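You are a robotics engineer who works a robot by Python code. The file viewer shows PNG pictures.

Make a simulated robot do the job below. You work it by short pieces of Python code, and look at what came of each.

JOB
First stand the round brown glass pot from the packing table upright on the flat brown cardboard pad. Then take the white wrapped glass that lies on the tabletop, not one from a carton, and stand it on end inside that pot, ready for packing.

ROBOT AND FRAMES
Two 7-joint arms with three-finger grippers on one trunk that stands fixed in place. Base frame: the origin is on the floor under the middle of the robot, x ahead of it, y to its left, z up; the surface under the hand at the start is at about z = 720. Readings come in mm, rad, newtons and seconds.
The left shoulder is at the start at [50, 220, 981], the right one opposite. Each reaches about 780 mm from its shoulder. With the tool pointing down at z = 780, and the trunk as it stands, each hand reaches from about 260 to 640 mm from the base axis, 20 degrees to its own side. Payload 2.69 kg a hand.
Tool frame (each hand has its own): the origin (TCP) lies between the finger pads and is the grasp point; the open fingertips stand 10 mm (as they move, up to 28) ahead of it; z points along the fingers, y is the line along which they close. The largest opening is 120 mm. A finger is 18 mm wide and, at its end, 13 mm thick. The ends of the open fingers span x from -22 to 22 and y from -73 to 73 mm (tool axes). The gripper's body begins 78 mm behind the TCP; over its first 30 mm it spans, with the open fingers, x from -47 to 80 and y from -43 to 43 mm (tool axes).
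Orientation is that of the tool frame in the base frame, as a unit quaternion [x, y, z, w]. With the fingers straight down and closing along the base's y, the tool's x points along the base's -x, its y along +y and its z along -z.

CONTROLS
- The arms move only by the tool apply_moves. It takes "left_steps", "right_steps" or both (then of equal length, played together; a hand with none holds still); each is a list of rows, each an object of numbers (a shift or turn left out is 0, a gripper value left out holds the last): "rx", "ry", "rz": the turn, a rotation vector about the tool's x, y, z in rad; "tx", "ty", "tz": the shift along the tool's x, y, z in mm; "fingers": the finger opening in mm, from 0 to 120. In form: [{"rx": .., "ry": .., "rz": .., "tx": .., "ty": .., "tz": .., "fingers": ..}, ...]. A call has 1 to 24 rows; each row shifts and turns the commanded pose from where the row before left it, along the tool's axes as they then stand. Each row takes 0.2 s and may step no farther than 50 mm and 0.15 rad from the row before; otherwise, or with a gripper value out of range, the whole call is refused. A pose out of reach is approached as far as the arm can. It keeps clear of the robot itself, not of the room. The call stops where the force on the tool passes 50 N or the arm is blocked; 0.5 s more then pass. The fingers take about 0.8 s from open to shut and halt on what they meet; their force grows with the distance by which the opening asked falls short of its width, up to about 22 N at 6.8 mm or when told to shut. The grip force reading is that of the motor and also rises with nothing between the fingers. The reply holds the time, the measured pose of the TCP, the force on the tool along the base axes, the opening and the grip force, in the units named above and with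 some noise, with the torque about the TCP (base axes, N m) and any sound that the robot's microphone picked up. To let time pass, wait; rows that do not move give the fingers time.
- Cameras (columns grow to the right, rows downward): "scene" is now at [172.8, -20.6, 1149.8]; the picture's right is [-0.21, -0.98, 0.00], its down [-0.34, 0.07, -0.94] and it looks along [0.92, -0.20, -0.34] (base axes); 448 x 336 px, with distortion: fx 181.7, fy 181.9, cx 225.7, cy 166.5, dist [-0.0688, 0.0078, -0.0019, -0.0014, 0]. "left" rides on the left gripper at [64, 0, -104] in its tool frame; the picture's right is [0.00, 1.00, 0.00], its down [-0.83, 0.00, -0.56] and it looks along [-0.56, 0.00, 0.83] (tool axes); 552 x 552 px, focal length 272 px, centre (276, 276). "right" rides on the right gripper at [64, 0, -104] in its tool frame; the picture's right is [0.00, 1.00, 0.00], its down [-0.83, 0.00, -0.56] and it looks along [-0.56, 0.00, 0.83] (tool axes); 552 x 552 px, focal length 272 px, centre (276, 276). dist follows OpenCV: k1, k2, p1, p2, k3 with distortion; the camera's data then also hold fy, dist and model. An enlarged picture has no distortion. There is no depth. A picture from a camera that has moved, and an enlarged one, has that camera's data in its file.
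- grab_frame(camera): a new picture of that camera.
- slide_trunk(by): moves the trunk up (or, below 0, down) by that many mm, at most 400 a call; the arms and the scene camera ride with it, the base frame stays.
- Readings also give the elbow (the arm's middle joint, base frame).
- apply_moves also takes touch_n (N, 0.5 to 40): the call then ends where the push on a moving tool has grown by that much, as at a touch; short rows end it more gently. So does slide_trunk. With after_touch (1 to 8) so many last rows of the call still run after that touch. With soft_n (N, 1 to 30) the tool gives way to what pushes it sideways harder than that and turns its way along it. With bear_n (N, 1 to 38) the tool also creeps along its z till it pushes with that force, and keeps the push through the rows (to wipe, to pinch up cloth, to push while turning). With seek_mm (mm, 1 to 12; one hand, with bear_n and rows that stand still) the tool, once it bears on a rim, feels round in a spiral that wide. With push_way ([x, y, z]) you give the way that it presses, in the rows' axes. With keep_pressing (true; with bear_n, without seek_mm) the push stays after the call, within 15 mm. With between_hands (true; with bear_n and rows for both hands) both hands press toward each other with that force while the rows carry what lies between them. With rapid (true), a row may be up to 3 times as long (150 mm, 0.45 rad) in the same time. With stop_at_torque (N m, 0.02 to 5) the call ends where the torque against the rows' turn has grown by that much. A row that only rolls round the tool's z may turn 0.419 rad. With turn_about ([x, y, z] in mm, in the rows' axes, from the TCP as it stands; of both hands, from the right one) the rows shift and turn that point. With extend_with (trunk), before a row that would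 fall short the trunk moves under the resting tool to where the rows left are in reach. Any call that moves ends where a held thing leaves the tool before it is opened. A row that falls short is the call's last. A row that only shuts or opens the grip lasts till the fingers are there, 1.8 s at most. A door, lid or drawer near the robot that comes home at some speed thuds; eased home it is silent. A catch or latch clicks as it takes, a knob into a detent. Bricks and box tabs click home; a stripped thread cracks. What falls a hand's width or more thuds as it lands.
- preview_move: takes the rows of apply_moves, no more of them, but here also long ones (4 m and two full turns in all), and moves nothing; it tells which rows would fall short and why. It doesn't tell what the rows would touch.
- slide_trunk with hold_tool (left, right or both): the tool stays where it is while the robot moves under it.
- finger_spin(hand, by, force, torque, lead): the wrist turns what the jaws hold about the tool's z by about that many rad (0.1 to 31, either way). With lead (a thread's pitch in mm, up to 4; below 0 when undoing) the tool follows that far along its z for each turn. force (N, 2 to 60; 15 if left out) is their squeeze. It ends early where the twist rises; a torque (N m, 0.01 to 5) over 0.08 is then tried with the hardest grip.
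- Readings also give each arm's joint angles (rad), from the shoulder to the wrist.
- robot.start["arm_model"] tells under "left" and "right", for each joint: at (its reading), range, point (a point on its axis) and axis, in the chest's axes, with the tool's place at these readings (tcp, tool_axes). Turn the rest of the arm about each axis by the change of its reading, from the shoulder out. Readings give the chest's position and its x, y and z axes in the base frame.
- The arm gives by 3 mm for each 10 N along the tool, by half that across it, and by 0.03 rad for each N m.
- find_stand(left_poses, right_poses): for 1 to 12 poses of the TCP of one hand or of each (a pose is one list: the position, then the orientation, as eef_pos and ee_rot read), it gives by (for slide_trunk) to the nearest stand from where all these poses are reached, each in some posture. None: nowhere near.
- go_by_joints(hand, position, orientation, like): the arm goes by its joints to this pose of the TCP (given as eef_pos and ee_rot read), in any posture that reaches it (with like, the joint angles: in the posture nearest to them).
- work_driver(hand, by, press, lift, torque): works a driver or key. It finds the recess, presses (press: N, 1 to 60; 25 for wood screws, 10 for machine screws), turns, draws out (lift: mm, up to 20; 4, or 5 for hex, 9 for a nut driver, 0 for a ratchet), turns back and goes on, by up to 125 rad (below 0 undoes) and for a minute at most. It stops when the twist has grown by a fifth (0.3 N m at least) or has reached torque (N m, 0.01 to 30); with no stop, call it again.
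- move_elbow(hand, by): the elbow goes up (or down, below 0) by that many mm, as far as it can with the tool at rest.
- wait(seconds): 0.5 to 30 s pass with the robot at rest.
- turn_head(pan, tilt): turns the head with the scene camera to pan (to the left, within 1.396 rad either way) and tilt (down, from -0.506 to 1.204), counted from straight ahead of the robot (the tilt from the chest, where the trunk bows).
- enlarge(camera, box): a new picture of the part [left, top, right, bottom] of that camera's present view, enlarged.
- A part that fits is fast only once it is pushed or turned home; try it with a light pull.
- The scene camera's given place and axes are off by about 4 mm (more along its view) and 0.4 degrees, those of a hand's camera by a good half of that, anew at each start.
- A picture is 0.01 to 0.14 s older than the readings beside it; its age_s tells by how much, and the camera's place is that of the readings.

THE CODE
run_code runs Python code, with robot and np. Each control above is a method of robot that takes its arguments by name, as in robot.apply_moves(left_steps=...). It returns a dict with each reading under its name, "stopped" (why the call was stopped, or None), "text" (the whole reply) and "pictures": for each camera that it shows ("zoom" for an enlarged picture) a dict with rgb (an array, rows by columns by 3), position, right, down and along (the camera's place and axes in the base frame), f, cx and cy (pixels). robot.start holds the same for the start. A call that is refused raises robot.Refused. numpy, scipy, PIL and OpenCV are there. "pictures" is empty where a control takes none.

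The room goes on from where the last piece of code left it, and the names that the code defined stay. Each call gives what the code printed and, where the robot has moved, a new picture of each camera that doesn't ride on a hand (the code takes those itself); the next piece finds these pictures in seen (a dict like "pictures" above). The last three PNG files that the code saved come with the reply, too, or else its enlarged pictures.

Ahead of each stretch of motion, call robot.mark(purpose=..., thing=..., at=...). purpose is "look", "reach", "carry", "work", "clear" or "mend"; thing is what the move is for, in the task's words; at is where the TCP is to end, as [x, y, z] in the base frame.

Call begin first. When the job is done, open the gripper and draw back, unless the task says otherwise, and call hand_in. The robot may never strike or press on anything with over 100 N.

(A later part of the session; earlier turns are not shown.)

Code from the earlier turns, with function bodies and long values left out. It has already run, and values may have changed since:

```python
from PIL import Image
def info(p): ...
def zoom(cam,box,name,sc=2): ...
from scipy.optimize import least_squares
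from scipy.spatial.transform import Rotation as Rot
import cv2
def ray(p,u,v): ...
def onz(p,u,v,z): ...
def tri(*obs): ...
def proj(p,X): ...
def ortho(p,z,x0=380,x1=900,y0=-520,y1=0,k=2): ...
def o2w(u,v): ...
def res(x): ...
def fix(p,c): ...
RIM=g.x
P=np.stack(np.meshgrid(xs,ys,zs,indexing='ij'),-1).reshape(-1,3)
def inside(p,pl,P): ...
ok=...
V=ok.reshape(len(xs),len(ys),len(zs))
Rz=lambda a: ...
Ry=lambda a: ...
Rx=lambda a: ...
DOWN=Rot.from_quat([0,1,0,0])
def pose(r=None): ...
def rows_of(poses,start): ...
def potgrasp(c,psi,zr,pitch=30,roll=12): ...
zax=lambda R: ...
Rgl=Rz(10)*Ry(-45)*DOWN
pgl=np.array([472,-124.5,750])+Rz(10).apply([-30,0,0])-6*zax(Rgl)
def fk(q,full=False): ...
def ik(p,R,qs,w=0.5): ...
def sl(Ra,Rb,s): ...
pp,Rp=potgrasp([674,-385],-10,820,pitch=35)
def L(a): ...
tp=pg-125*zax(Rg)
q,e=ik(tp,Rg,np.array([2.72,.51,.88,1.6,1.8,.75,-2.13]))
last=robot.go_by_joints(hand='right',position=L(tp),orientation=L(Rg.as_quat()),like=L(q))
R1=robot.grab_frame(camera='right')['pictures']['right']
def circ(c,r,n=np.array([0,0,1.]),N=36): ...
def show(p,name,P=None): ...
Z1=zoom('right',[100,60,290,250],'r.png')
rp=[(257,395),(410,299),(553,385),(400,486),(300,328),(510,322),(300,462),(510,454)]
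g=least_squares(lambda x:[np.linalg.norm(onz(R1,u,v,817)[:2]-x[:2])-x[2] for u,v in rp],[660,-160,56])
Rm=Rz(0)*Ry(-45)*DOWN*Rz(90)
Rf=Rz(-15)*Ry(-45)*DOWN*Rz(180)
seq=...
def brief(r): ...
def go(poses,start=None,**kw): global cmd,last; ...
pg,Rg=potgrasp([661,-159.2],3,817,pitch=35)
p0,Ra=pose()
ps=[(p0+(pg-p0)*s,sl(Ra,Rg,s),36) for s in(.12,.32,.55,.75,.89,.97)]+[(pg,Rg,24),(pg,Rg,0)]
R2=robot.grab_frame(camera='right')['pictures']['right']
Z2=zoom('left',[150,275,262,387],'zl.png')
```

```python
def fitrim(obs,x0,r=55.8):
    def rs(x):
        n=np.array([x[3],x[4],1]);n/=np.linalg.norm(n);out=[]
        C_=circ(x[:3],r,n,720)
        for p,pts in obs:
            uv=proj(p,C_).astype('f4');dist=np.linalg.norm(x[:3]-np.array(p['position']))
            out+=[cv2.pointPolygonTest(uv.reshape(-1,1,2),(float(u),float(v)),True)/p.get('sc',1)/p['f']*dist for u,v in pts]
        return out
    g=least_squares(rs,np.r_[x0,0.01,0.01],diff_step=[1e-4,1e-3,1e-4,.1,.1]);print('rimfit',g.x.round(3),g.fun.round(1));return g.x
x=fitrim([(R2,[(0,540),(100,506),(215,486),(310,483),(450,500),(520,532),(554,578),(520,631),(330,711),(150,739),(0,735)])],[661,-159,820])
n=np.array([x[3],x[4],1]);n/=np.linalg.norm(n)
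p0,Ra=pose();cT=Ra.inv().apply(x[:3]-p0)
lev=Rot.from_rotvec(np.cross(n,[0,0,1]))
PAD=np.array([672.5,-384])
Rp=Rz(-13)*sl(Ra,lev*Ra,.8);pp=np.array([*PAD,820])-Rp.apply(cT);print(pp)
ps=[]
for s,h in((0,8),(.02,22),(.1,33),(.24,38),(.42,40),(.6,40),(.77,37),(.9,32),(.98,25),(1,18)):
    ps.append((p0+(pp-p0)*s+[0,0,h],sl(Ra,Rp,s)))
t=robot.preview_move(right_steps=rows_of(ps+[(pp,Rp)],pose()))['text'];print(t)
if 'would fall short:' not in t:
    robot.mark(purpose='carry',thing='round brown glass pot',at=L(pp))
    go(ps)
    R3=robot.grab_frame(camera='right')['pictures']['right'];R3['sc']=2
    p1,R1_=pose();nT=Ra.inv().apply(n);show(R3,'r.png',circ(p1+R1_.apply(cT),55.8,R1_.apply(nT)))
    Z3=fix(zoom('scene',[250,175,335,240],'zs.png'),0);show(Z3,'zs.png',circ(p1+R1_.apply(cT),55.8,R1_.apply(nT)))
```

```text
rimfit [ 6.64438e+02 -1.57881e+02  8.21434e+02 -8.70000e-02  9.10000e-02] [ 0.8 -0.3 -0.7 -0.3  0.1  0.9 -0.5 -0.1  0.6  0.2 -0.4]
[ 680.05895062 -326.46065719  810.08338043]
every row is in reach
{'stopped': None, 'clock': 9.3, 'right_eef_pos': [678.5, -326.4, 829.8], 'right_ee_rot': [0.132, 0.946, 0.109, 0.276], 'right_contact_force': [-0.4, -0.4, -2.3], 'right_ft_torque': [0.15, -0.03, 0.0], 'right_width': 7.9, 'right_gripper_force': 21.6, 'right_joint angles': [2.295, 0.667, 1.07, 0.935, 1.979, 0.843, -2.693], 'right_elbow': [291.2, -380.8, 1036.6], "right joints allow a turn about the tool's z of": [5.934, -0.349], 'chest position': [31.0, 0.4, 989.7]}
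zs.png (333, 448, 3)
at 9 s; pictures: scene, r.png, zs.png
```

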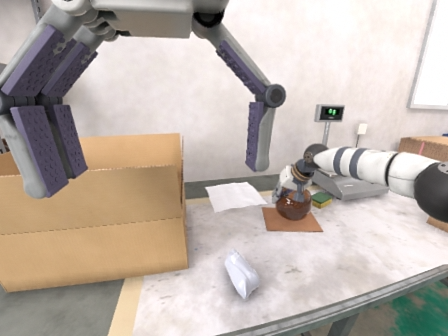

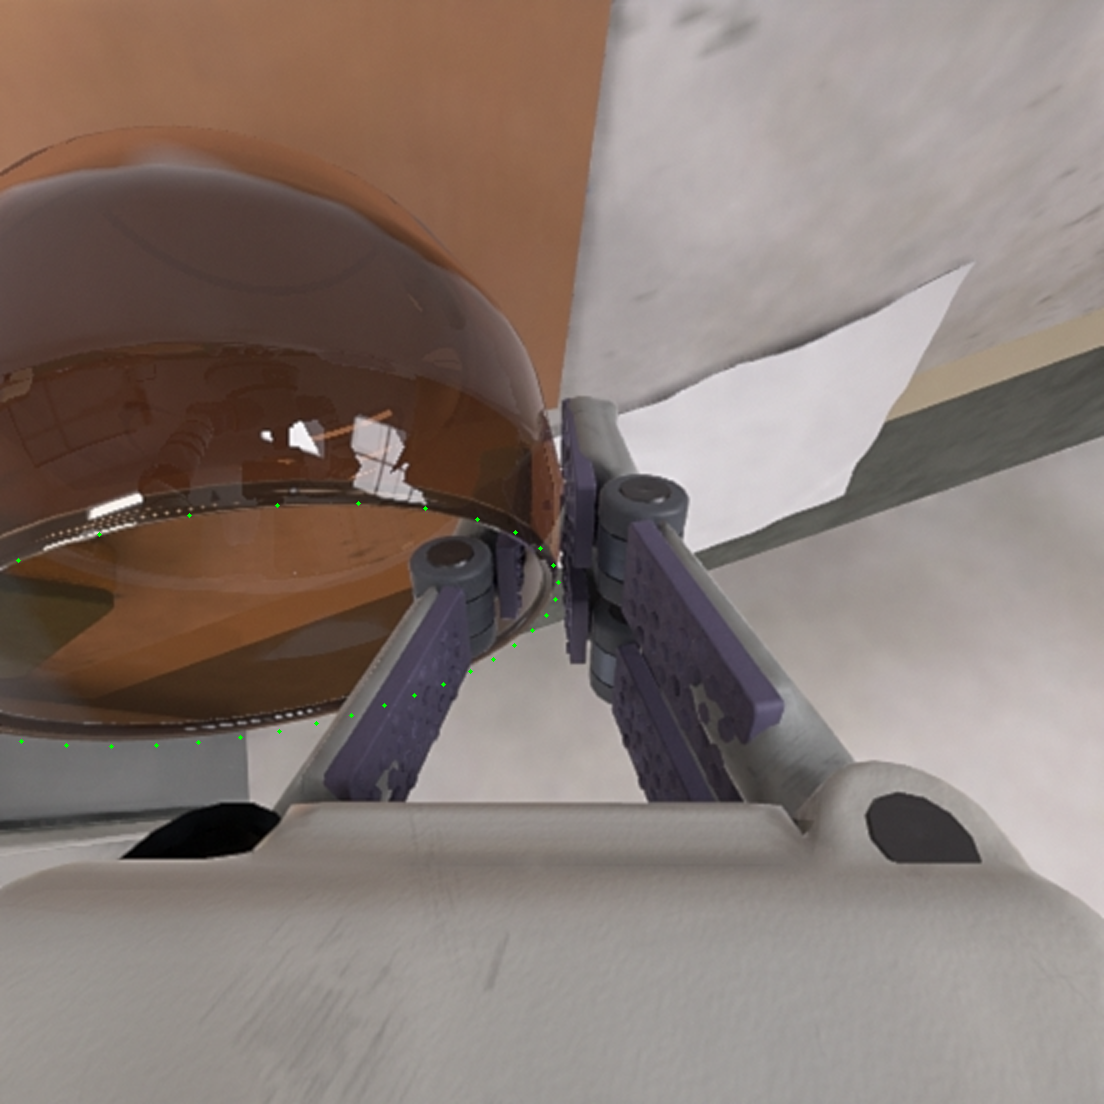

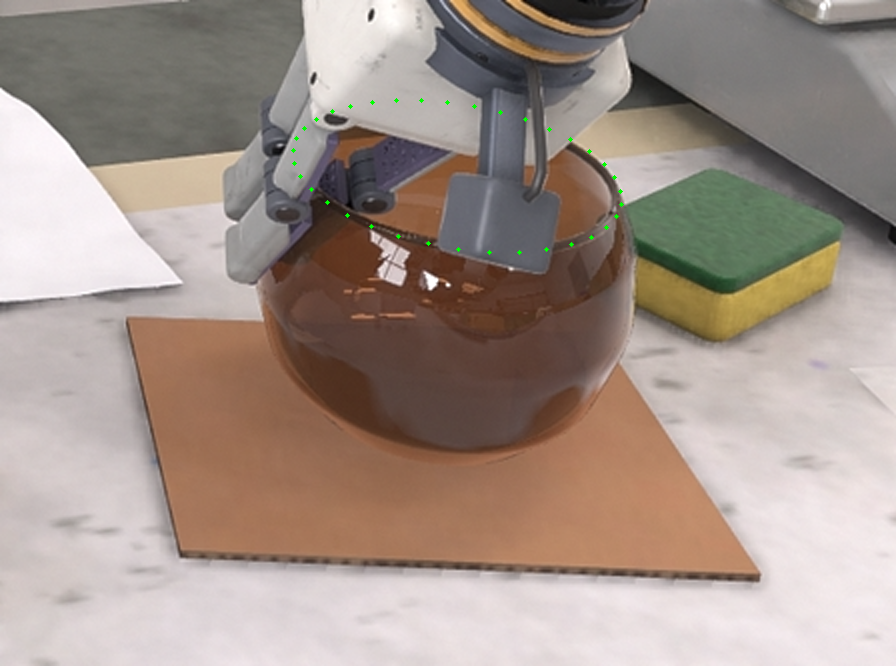

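```python
p1,R1_=pose()
go([(p1+[0,0,-d],R1_) for d in (5,10,14,17,19,21,23,25,27)],touch_n=3)
print(last['text'].split('\n')[0])
Z3=fix(zoom('scene',[250,175,335,240],'zs.png'),0);show(Z3,'zs.png',circ([*PAD,820],55.8))
```

```text
{'stopped': "stopped in row 8 (right hand): the force on the tool changed by as much as was asked; the commanded pose now lies on the row's line, as far along as the tool got", 'clock': 11.4, 'right_eef_pos': [678.9, -325.2, 809.7], 'right_ee_rot': [0.13, 0.946, 0.109, 0.277], 'right_contact_force': [-0.4, -1.1, -2.4], 'right_ft_torque': [0.11, 0.0, -0.01], 'right_width': 7.9, 'right_gripper_force': 21.0, 'right_joint angles': [2.265, 0.661, 1.033, 0.942, 1.998, 0.789, -2.693], 'right_elbow': [290.7, -381.2, 1030.6], "right joints allow a turn about the tool's z of": [5.934, -0.349], 'chest position': [31.6, -0.1, 989.7], 'stopped in row 8 (right hand)': "the force on the tool changed by as much as was asked; the commanded pose now lies on the row's line, as far along as the tool got"}
clock: 11.4
zs.png (333, 448, 3)
at 11 s; pictures: scene, zs.png
```

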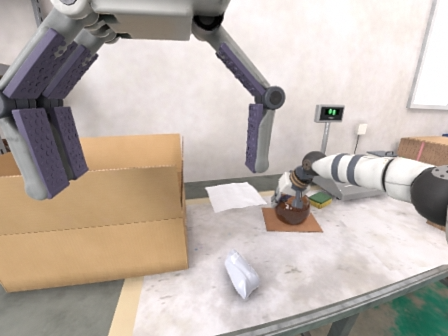

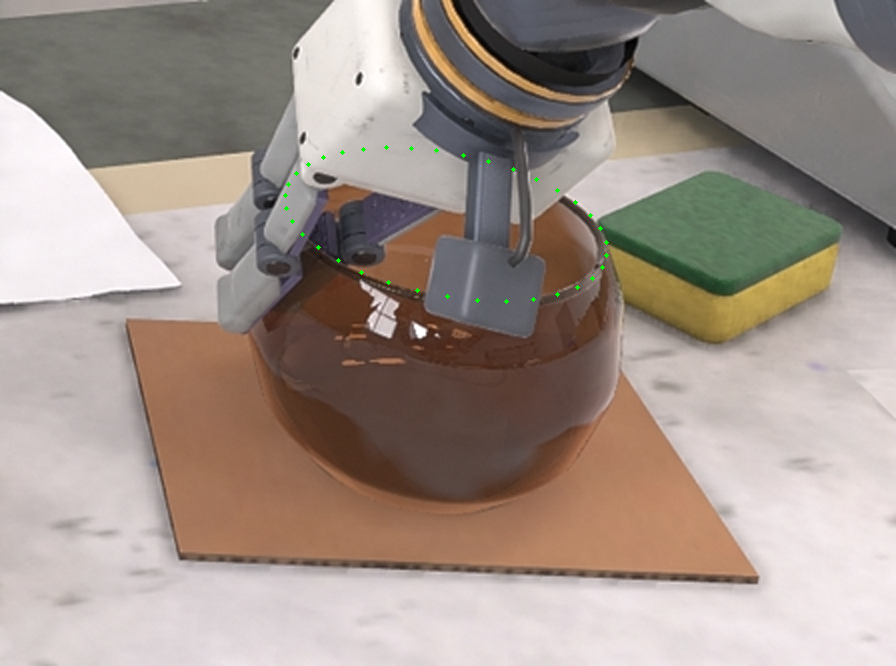

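```python
p1,R1_=pose()
GC=np.array([471,-124.3,750]);GA=Rz(10).apply([1,0,0])
Rgl=Rz(10)*Ry(-45)*DOWN;pgl=GC-35*GA-7*zax(Rgl)
out=[(p1,R1_,34)]+[(p1-d*zax(R1_)+[0,0,h],R1_,34) for d,h in((12,1),(36,5),(64,10))]
a=out[-1][0];b=np.array([437,-134,822.]);c1=a+[-50,10,40];c2=b+[25,-25,55]
bez=lambda a,c1,c2,b,s:(1-s)**3*a+3*s*(1-s)**2*c1+3*s*s*(1-s)*c2+s**3*b
over=[(bez(a,c1,c2,b,s),sl(R1_,Rgl,s),min(90,34+120*s)) for s in np.linspace(0,1,10)[1:]]
t=robot.preview_move(right_steps=rows_of(out+over+[(pgl,Rgl)],pose()))['text'];print(t,pgl,np.linalg.norm(np.diff([o[0] for o in out+over],axis=0),axis=1).round())
if 'would fall short:' not in t:
    robot.mark(purpose='clear',thing='round brown glass pot',at=L(a));go(out)
    robot.mark(purpose='reach',thing='white wrapped glass',at=L(pgl));go(over,start=cmd)
    R4=robot.grab_frame(camera='right')['pictures']['right'];R4['sc']=2;show(R4,'r.png',[[403.3,-115.7,751.6],[540.2,-126.8,759.6],[475.4,-109.2,774.7],[431,-161,748],[446,-135.2,776.5]])
    Z3=fix(zoom('scene',[200,170,340,310],'zs.png'),0);show(Z3,'zs.png',circ([*PAD,820],55.8))
```

```text
every row is in reach [ 431.65717896 -131.23720085  754.94974747] [13. 27. 32. 24. 30. 36. 40. 42. 41. 38. 32. 25.]
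{'stopped': None, 'clock': 13.3, 'right_eef_pos': [644.4, -332.8, 871.9], 'right_ee_rot': [0.131, 0.946, 0.11, 0.276], 'right_contact_force': [-0.5, 0.5, 0.4], 'right_ft_torque': [-0.01, 0.02, -0.03], 'right_width': 33.8, 'right_gripper_force': 0.0, 'right_joint angles': [2.466, 0.785, 1.0, 1.162, 1.93, 0.883, -2.587], 'right_elbow': [257.2, -408.6, 1068.4], "right joints allow a turn about the tool's z of": [5.934, -0.349], 'chest position': [31.7, -0.1, 989.8]}
{'stopped': None, 'clock': 15.6, 'right_eef_pos': [436.3, -136.3, 822.1], 'right_ee_rot': [-0.081, 0.921, 0.034, 0.381], 'right_contact_force': [-0.4, 0.2, 0.9], 'right_ft_torque': [-0.03, 0.0, 0.01], 'right_width': 90.1, 'right_gripper_force': 0.1, 'right_joint angles': [2.567, 0.78, 0.953, 2.457, 0.799, 1.129, -1.4], 'right_elbow': [248.2, -408.4, 1085.2], "right joints allow a turn about the tool's z of": [5.236, -2.094], 'chest position': [31.4, -0.1, 989.9]}
zs.png (333, 448, 3)
at 16 s; pictures: scene, r.png, zs.png
```

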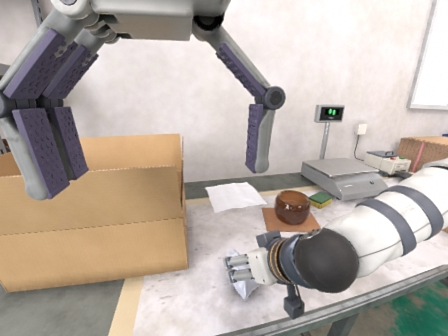

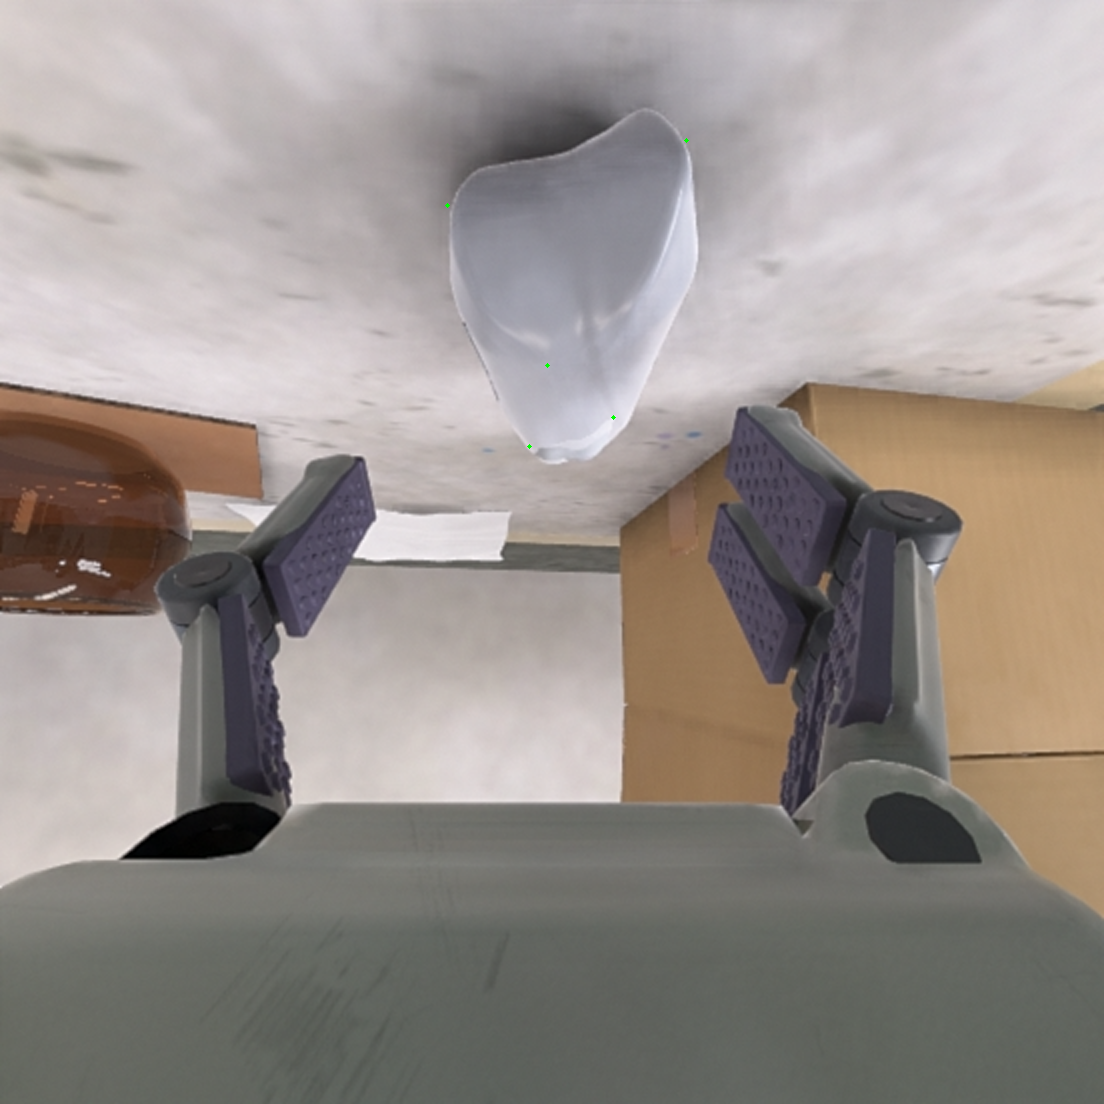

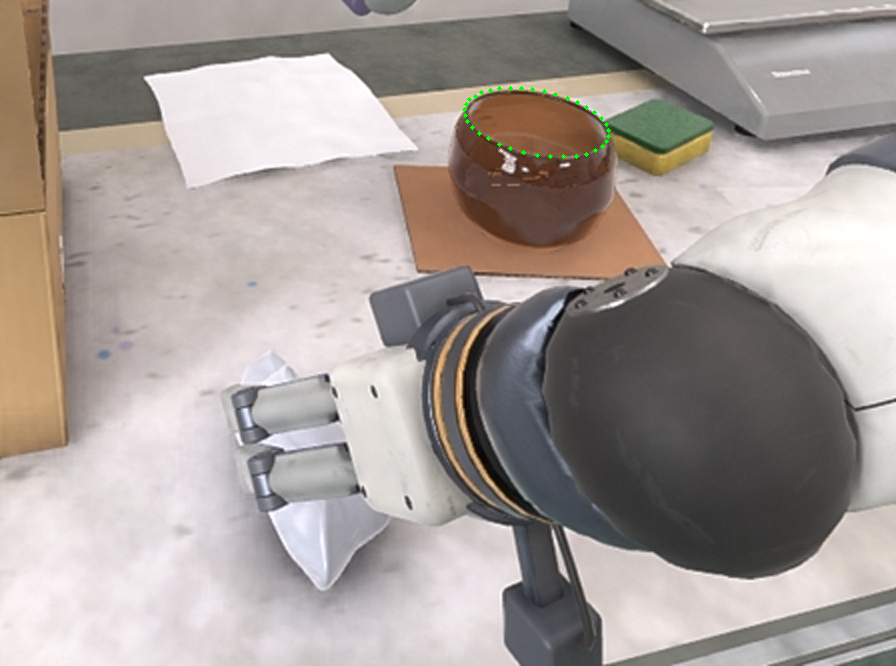

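```python
Z4=fix(zoom('scene',[215,220,335,325],'zs.png'),0);Z5=fix(zoom('left',[80,110,280,330],'zl.png'),1)
Z6=zoom('right',[190,45,390,245],'r.png')
```

```text
zs.png (333, 448, 3)
zl.png (552, 552, 3)
r.png (552, 552, 3)
at 16 s; pictures: zs.png, zl.png, r.png
```

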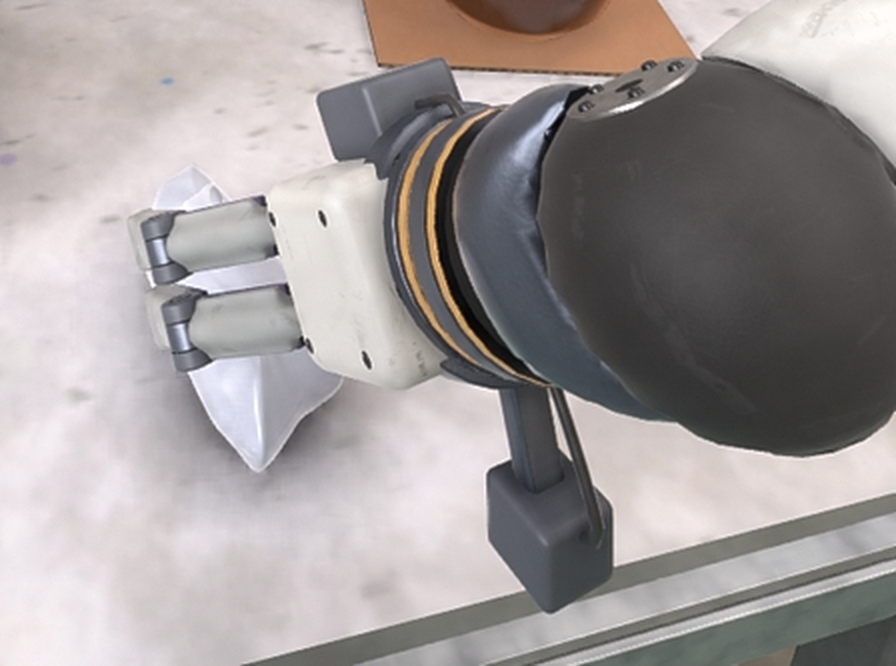

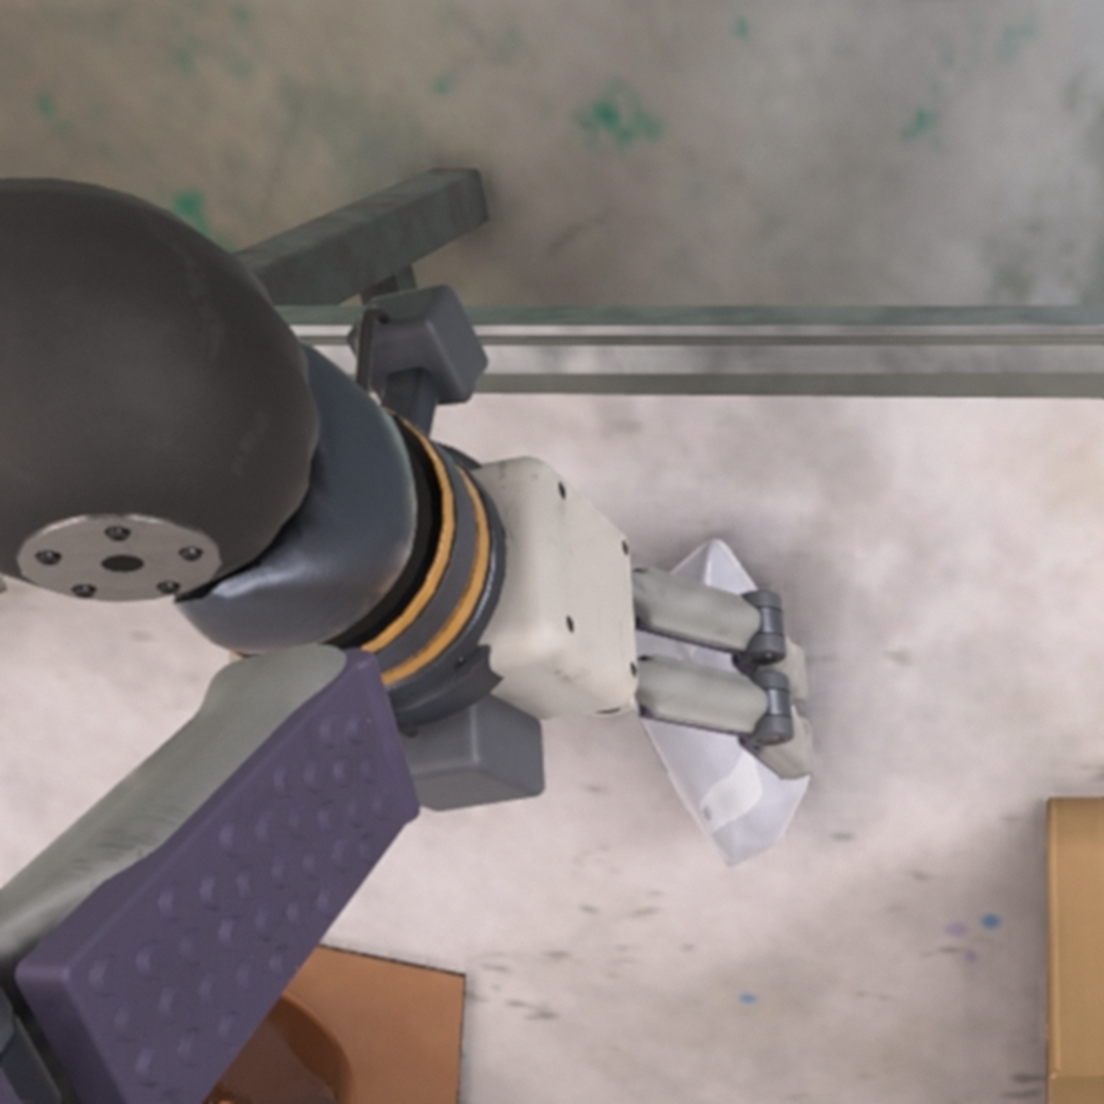

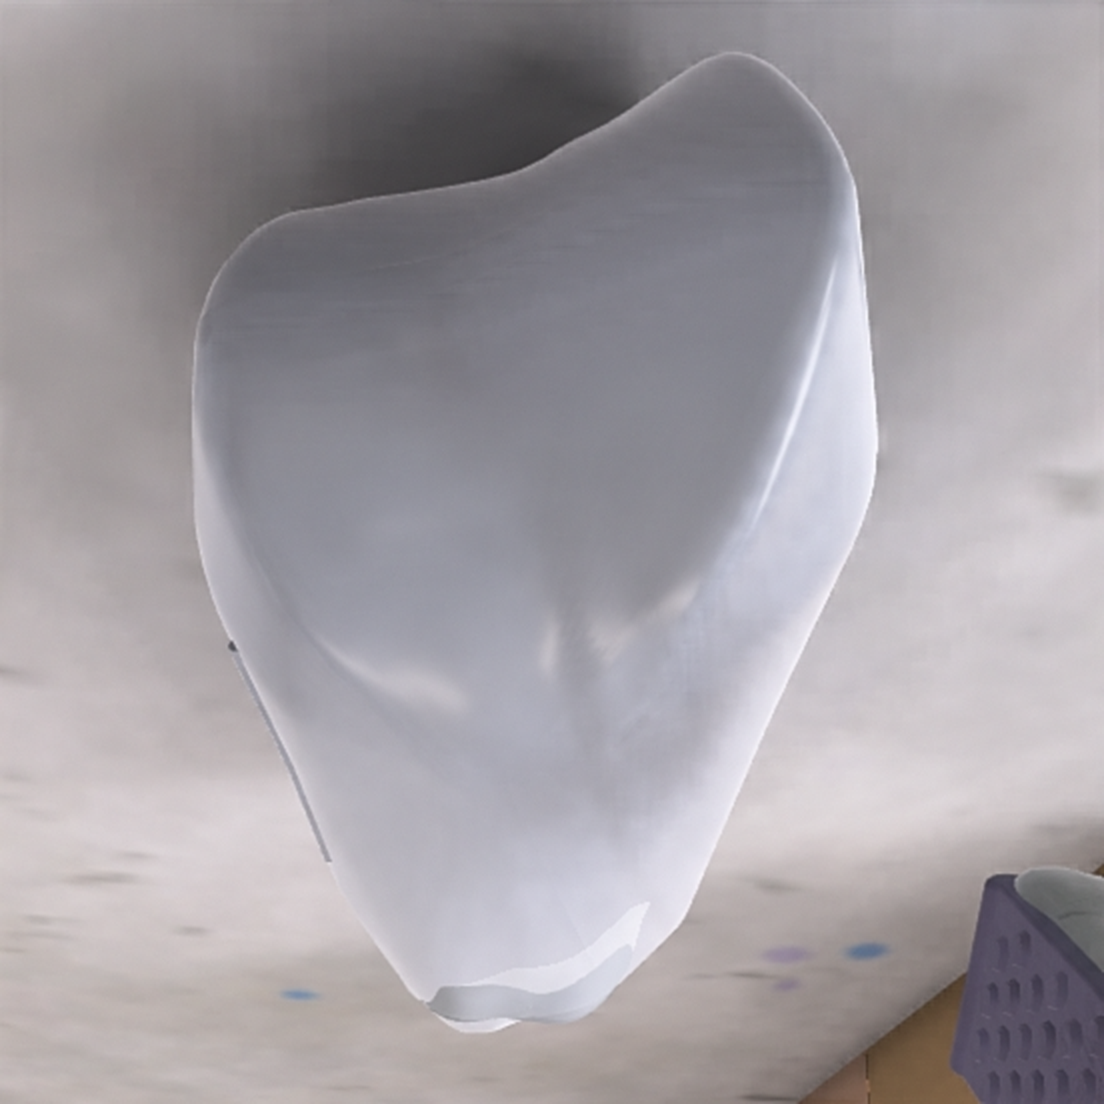

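```python
p1,R1_=pose()
def ontooly(p,u,v,y,ps=None):
    P_,R_=ps or pose();o,d=ray(p,u,v);o=R_.inv().apply(o-P_);d=R_.inv().apply(d);X=o+d*(y-o[1])/d[1];return X.round(),(P_+R_.apply(X)).round()
for uv in[(550,612),(490,540),(488,470),(548,545)]: print('box',ontooly(Z4,*uv,13))
for uv in[(318,95),(362,88)]: print('box2',ontooly(Z4,*uv,20))
print('tri',tri((Z4,550,612),(Z5,450,286)),tri((Z4,490,540),(Z5,487,357)),R4['position'])
pl=[(730,51),(765,58),(820,115),(855,180),(878,440),(872,510),(780,690),(688,920),(600,1010),(490,1033),(440,1020),(390,960),(330,865),(200,560),(191,400),(203,300),(240,240),(290,212),(520,172),(610,122),(700,60)]
V2=(ok&inside(Z6,pl,P)).reshape(V.shape)
Q=P[V2.ravel()];S=Rz(-10).apply(Q-GC)
tiles=[]
for s in range(-66,77,12):
    m=abs(S[:,0]-s)<1.5;t=np.full((240,240),30,'u1');t[120]=90;t[:,120]=90
    for l,h in S[m,1:]: cv2.circle(t,(int(120+3*l),int(120-3*h)),2,220,-1)
    cv2.putText(t,str(s),(5,15),0,.5,255);tiles.append(t)
    if m.any():print(s,S[m,1].min().round(1),S[m,1].max().round(1),S[m,2].max())
Image.fromarray(np.vstack([np.hstack(tiles[i*4:i*4+4]) for i in range(3)])).save('h.png')
print('dots',onz(Z6,866,951,720.7),onz(R1,713,58,720.7),onz(Z5,991,921,720.7))
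for uv,y in(((360,458),-45),((375,518),-45),((258,566),-45),((305,634),-45),((738,409),45),((724,472),45)): print('pad',ontooly(R4,*uv,y)[0])
```

```text
box (array([  77.,   13., -126.]), array([ 292., -149.,  857.]))
box (array([  67.,   13., -108.]), array([ 313., -145.,  851.]))
box (array([  49.,   13., -119.]), array([ 317., -144.,  872.]))
box (array([  61.,   13., -136.]), array([ 296., -148.,  875.]))
box2 (array([ -48.,   20., -106.]), array([ 393., -124.,  931.]))
box2 (array([ -47.,   20., -134.]), array([ 372., -127.,  951.]))
tri (array([ 296.7, -152.2,  847.4]), [0.7, 0.7]) (array([ 314.5, -146.3,  847.5]), [0.4, 0.4]) [ 322.5 -156.5  849.5]
-66 -8.0 19.4 58.5
-54 -20.7 23.7 58.5
-42 -28.9 28.8 58.5
-30 -31.0 28.7 54.0
-18 -31.6 29.6 49.5
-6 -29.2 29.0 45.0
6 -28.4 28.4 40.5
18 -27.0 27.8 36.0
30 -24.9 27.1 31.5
42 -22.6 23.6 27.0
54 -19.7 18.3 22.5
66 -16.1 10.0 13.5
dots [599.11812033 -22.75833413 720.7       ] [598.55157276 -23.94228893 720.7       ] [598.96779667 -22.33204337 720.7       ]
pad [  9. -45.  19.]
pad [ -8. -45.  20.]
pad [ 14. -45. -32.]
pad [ -6. -45. -26.]
pad [19. 45. 26.]
pad [ 2. 45. 27.]
at 16 s; pictures: h.png
```

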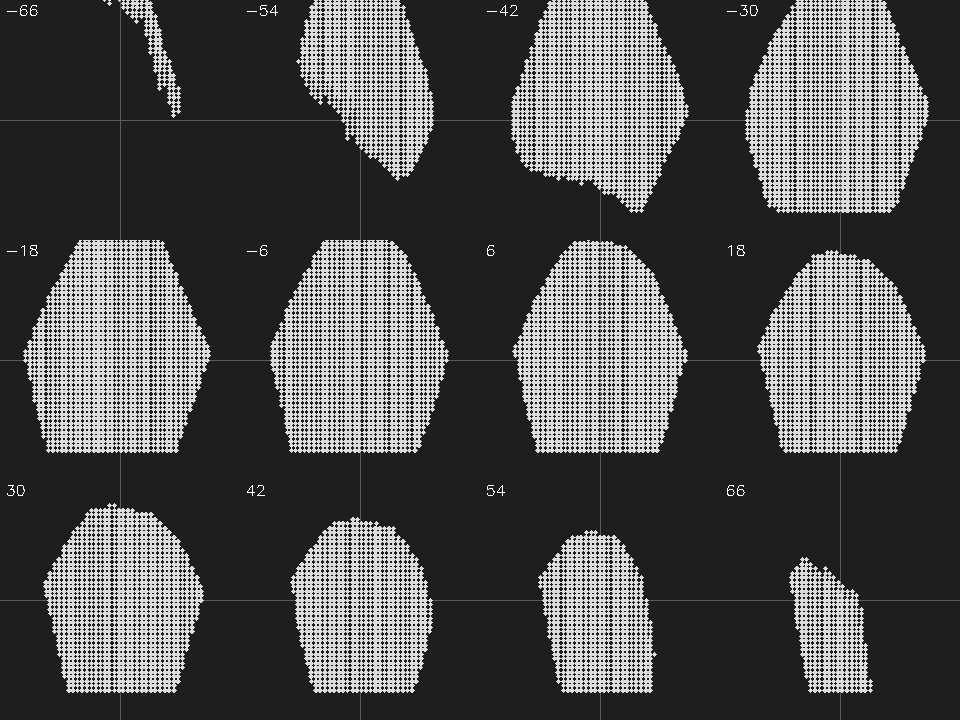

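```python
pgl=GC+Rz(10).apply([-40,-1,8.5]);p1,R1_=pose()
go([(p1+(pgl-p1)*s,sl(R1_,Rgl,s),w) for s,w in((.18,84),(.48,78),(.75,78),(.92,72),(1,72))]+[(pgl,Rgl,0)])
R5=robot.grab_frame(camera='right')['pictures']['right'];R5['sc']=2;show(R5,'r.png')
Z4=fix(zoom('scene',[205,240,295,320],'zs.png'),0);Z5=fix(zoom('left',[155,190,265,300],'zl.png'),1)
```

```text
{'stopped': None, 'clock': 18.5, 'right_eef_pos': [432.6, -130.8, 759.4], 'right_ee_rot': [-0.081, 0.921, 0.036, 0.38], 'right_contact_force': [0.2, 0.0, 3.5], 'right_ft_torque': [-0.08, 0.06, 0.03], 'right_width': 61.2, 'right_gripper_force': 21.2, 'right_joint angles': [2.346, 0.728, 0.897, 2.436, 0.527, 1.183, -1.267], 'right_elbow': [272.3, -398.7, 1042.5], "right joints allow a turn about the tool's z of": [5.411, -3.142], 'chest position': [32.4, -0.5, 991.5]}
zs.png (333, 448, 3)
zl.png (552, 552, 3)
at 19 s; pictures: scene, r.png, zs.png, zl.png
```

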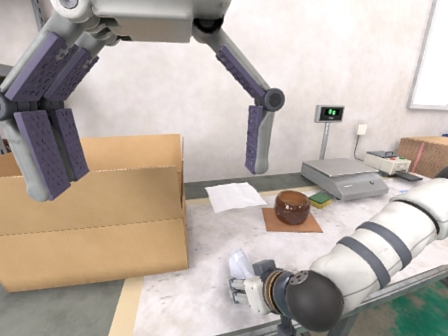

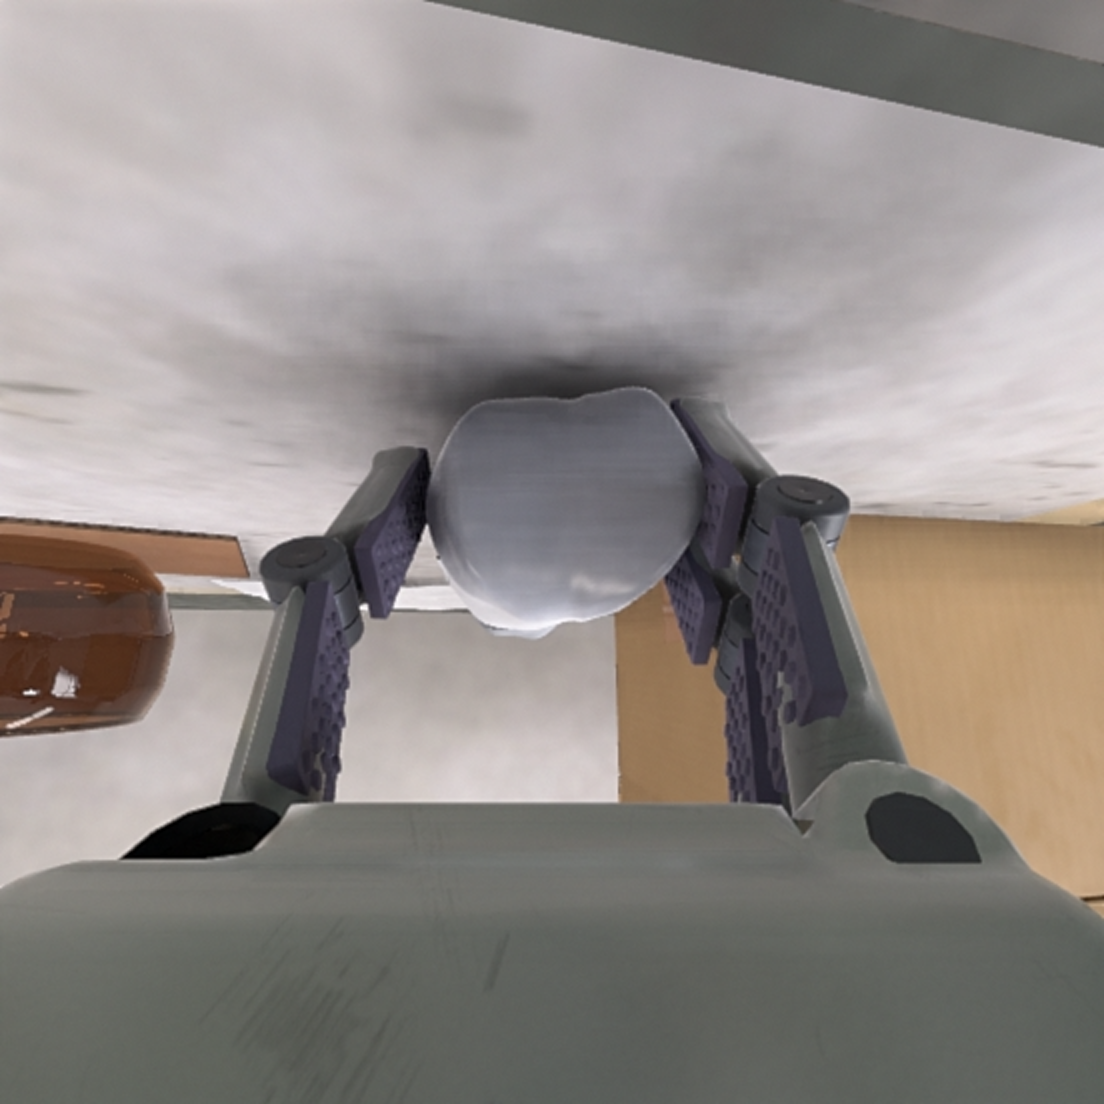

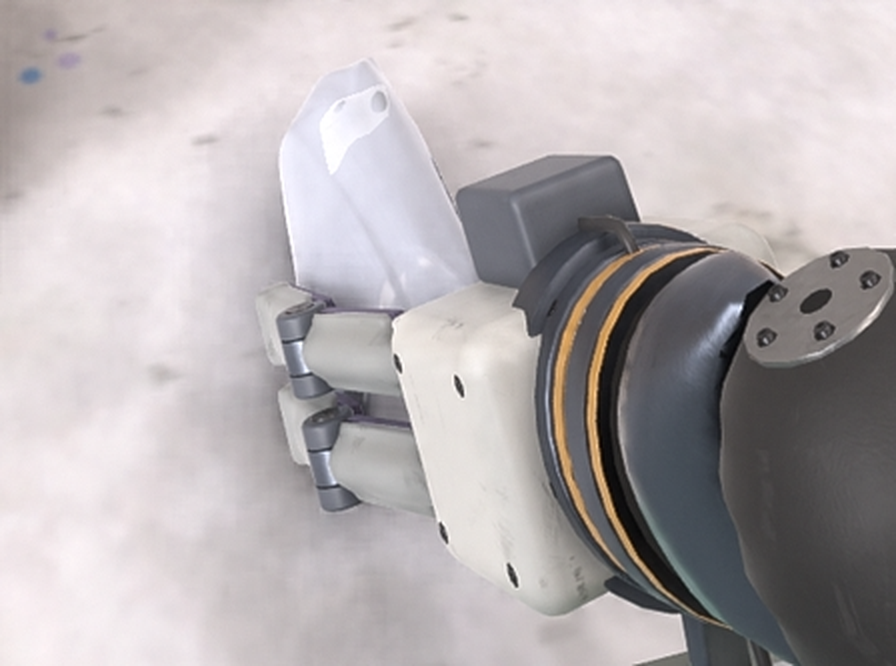

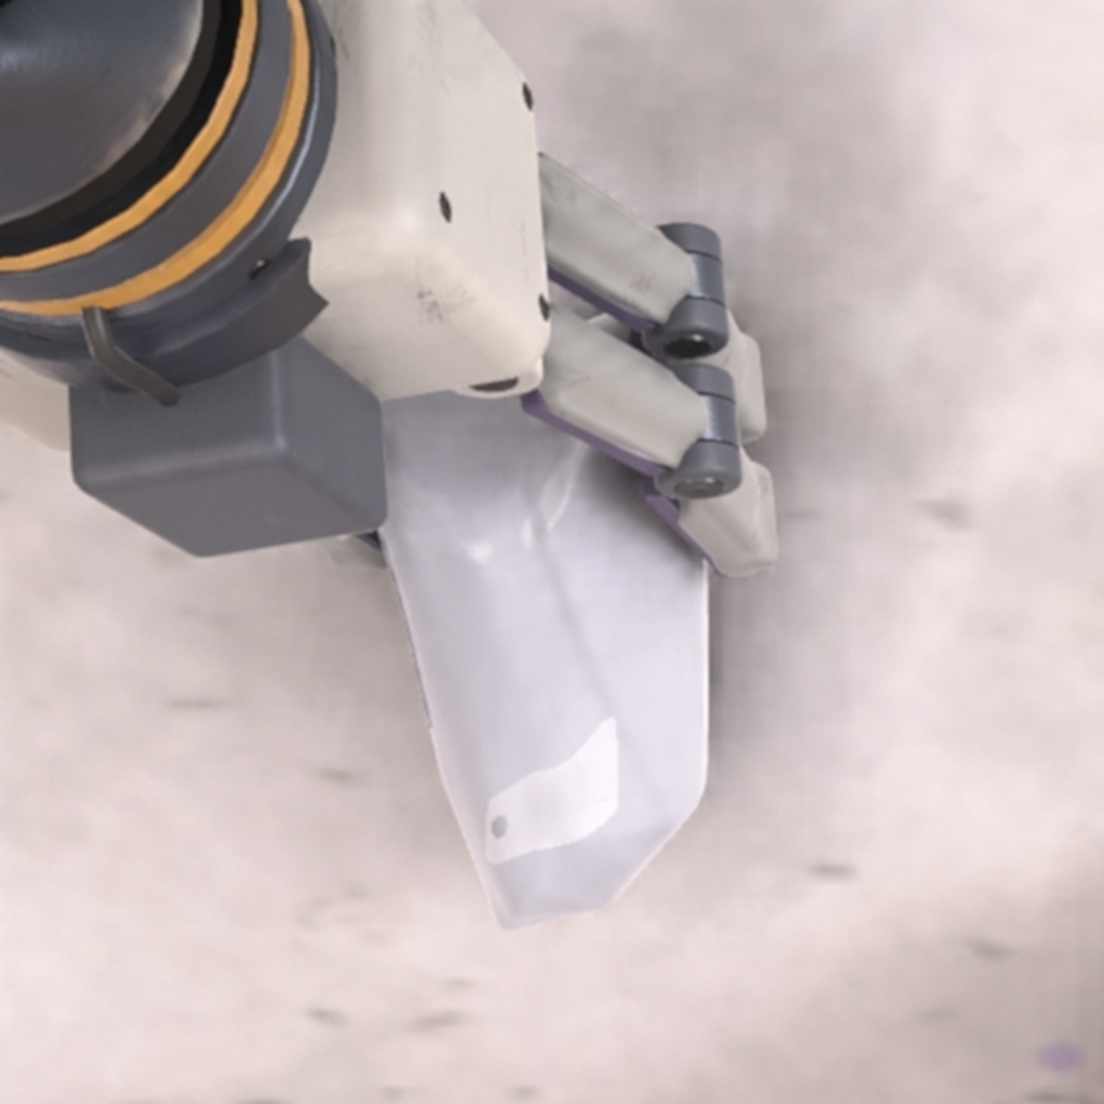

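```python
PG,RG=pose()
print('tip',tri((Z4,367,59),(Z5,508,926)),onz(Z5,508,924,760),onz(Z5,613,718,775))
robot.mark(purpose='carry',thing='white wrapped glass',at=[664.,-381.,838.])
go([(PG+d,RG) for d in([0,0,6],[2,-1,22],[8,-4,45])])
R6=robot.grab_frame(camera='right')['pictures']['right'];R6['sc']=2;show(R6,'r.png')
Z7=fix(zoom('scene',[205,230,295,310],'zs.png'),0);Z8=fix(zoom('left',[145,205,255,315],'zl.png'),1)
```

```text
tip (array([ 535.4, -145. ,  765.4]), [0.2, 0.2]) [ 538.7525111  -146.85972157  760.        ] [ 481.01372152 -115.47014336  775.        ]
{'stopped': None, 'clock': 19.6, 'right_eef_pos': [441.3, -134.0, 802.7], 'right_ee_rot': [-0.082, 0.921, 0.038, 0.379], 'right_contact_force': [-0.4, 0.1, -1.8], 'right_ft_torque': [-0.02, 0.05, 0.01], 'right_width': 61.2, 'right_gripper_force': 21.0, 'right_joint angles': [2.503, 0.764, 0.93, 2.44, 0.717, 1.126, -1.361], 'right_elbow': [256.6, -408.3, 1076.1], "right joints allow a turn about the tool's z of": [5.411, -2.269], 'chest position': [32.7, -0.5, 991.4]}
zs.png (333, 448, 3)
zl.png (552, 552, 3)
at 20 s; pictures: scene, r.png, zs.png, zl.png
```

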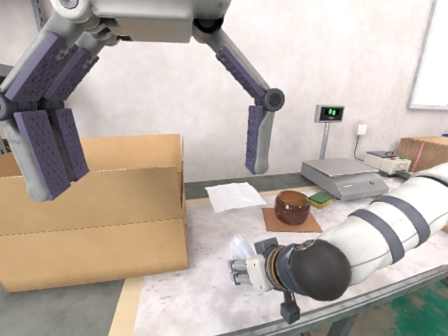

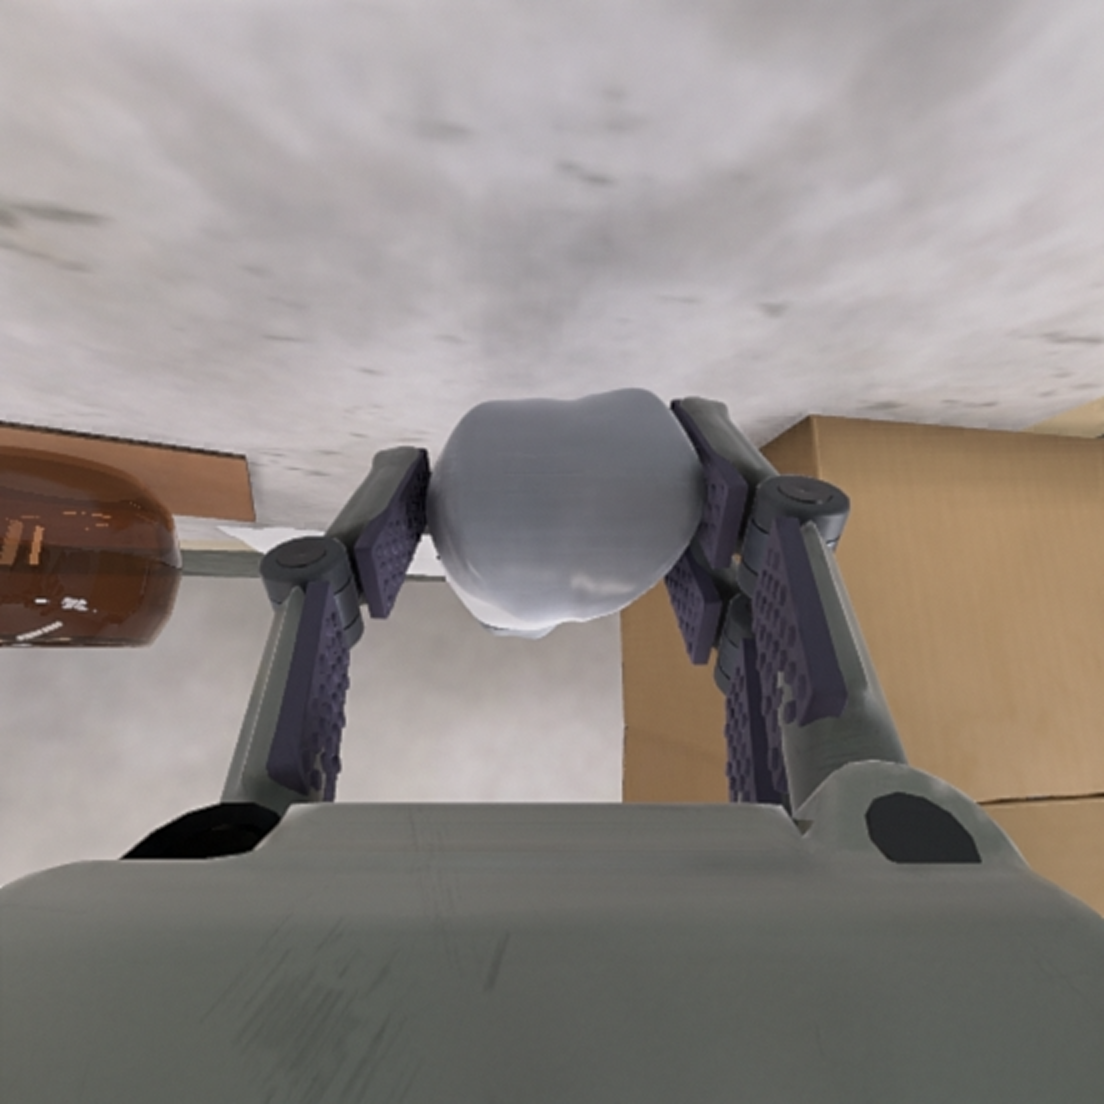

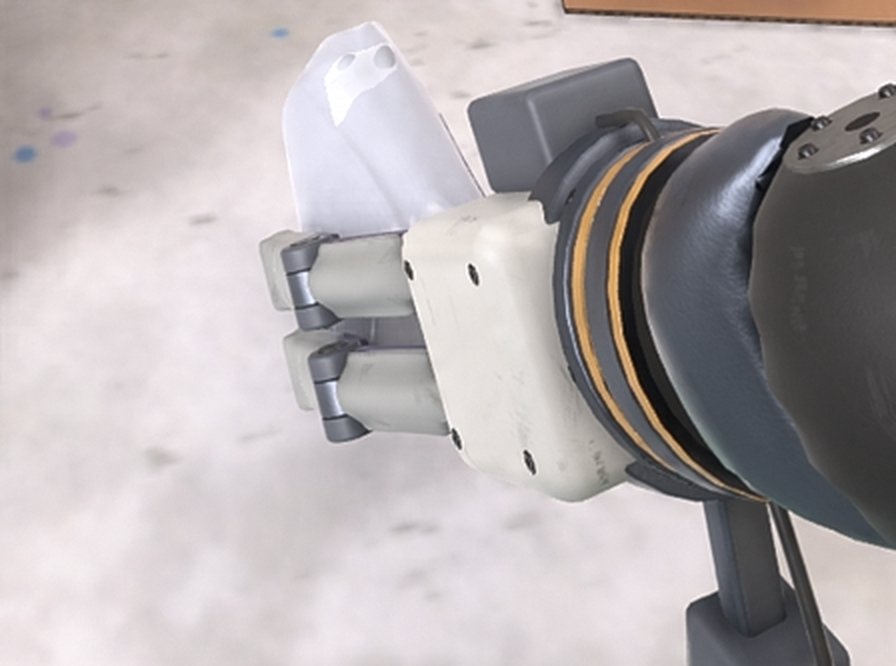

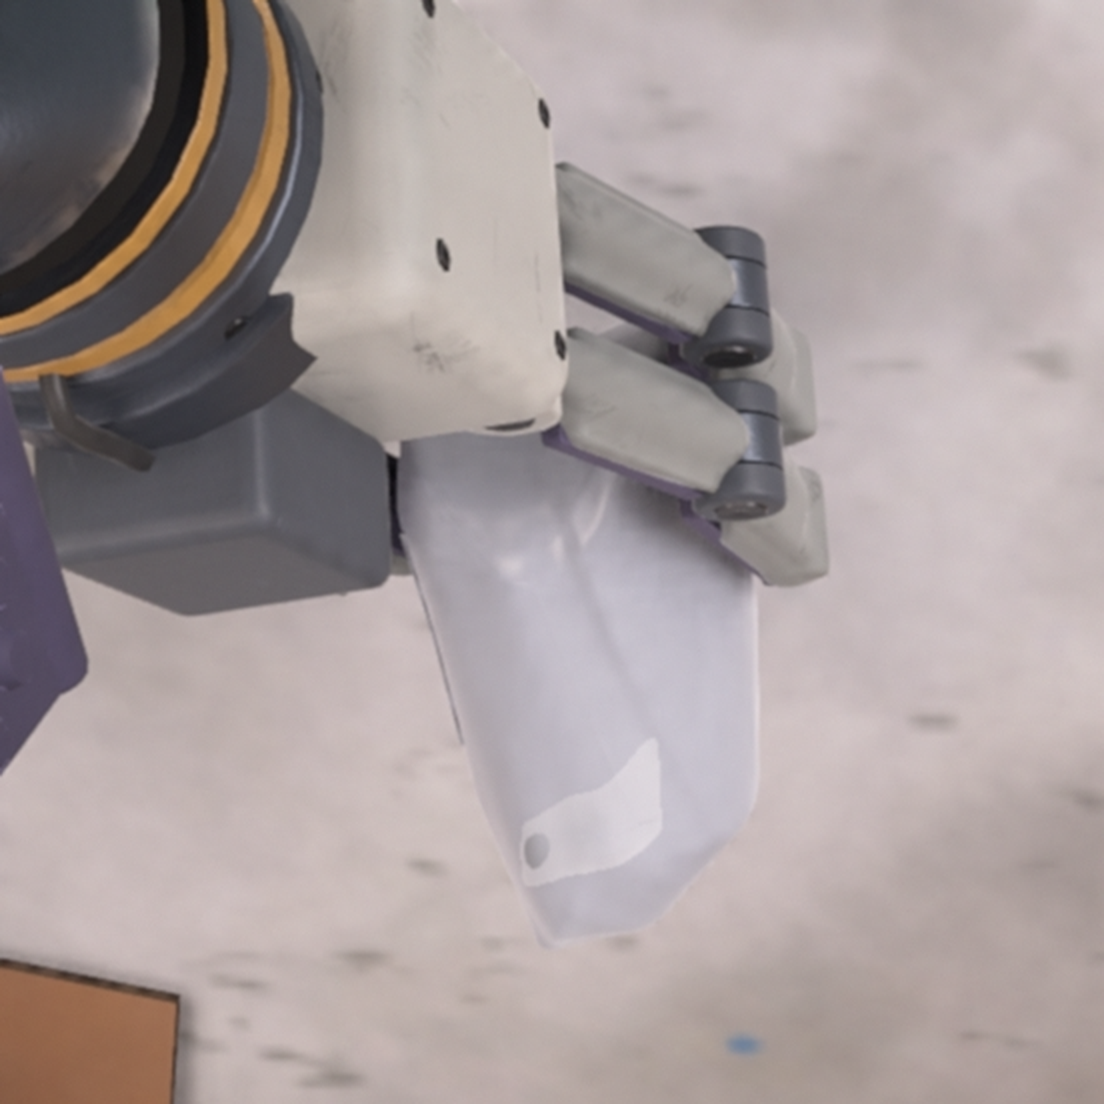

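```python
gT=RG.inv().apply(np.array([1,0,0.03]));gT/=np.linalg.norm(gT)
aT=RG.inv().apply(np.array([432.6,-130.5,749])-PG)   # axis point level with the TCP
def upright(g,az):
    h=Rz(az).apply([1,0,0]);zt=np.array([0,0,1.]);e=zt-g*(g@zt);e/=np.linalg.norm(e)
    d=np.array([0,0,-1.]);return Rot.from_matrix(np.c_[d,h,np.cross(d,h)]@np.c_[g,e,np.cross(g,e)].T)
Rf=upright(gT,-15);pf=np.array([*PAD,955])-Rf.apply(aT)
p1,R1_=pose()
D=R1_.inv()*Rf;qq=D.as_quat();tw=(2*np.arctan2(qq[2],qq[3]))%(2*np.pi);Sw=D*Rot.from_rotvec([0,0,-tw]);print(np.degrees(tw),np.degrees(Sw.magnitude()),pf,Rf.as_matrix().round(2))
ori=lambda s:R1_*Rot.from_rotvec(Sw.as_rotvec()*s)*Rot.from_rotvec([0,0,tw*s])
N=24
ps=[(bez(p1,p1+[30,-25,110],pf+[-50,50,15],pf,s),ori(s)) for s in np.linspace(0,1,N+1)[1:]]
rr=rows_of(ps,pose());print([round(float(np.linalg.norm([r['rx'],r['ry'],r['rz']])),3) for r in rr])
for p,R in ps[::2]+ps[-1:]:
    tip=p+R.apply(aT+105*gT);print(p.round(),tip.round(),round(np.linalg.norm(tip[:2]-PAD)))
print(robot.preview_move(right_steps=rows_of(ps[1::2]+[(pf-[0,0,125],Rf)],pose()))['text'])
```

```text
183.59832242230107 18.80698280401814 [ 662.1716302  -382.78446682  954.68814031] [[ 0.69 -0.1   0.72]
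 [ 0.06 -0.98 -0.19]
 [ 0.72  0.18 -0.67]]
[0.134, 0.134, 0.134, 0.134, 0.134, 0.134, 0.134, 0.134, 0.134, 0.134, 0.134, 0.134, 0.134, 0.134, 0.134, 0.134, 0.134, 0.134, 0.134, 0.134, 0.134, 0.134, 0.134, 0.134]
[ 446. -138.  816.] [ 550. -147.  807.] 266
[ 457. -150.  841.] [ 557. -179.  826.] 235
[ 473. -167.  864.] [ 564. -212.  841.] 203
[ 491. -187.  885.] [ 571. -246.  852.] 171
[ 511. -211.  903.] [ 578. -278.  859.] 141
[ 533. -236.  919.] [ 586. -308.  863.] 115
[ 556. -262.  932.] [ 594. -333.  864.] 93
[ 578. -289.  942.] [ 604. -353.  864.] 75
[ 600. -314.  950.] [ 616. -369.  861.] 58
[ 621. -338.  955.] [ 630. -379.  859.] 42
[ 640. -359.  957.] [ 646. -384.  855.] 26
[ 655. -376.  956.] [ 664. -385.  852.] 9
[ 662. -383.  955.] [ 672. -384.  850.] 0
every row is in reach
at 20 s; pictures: scene
```

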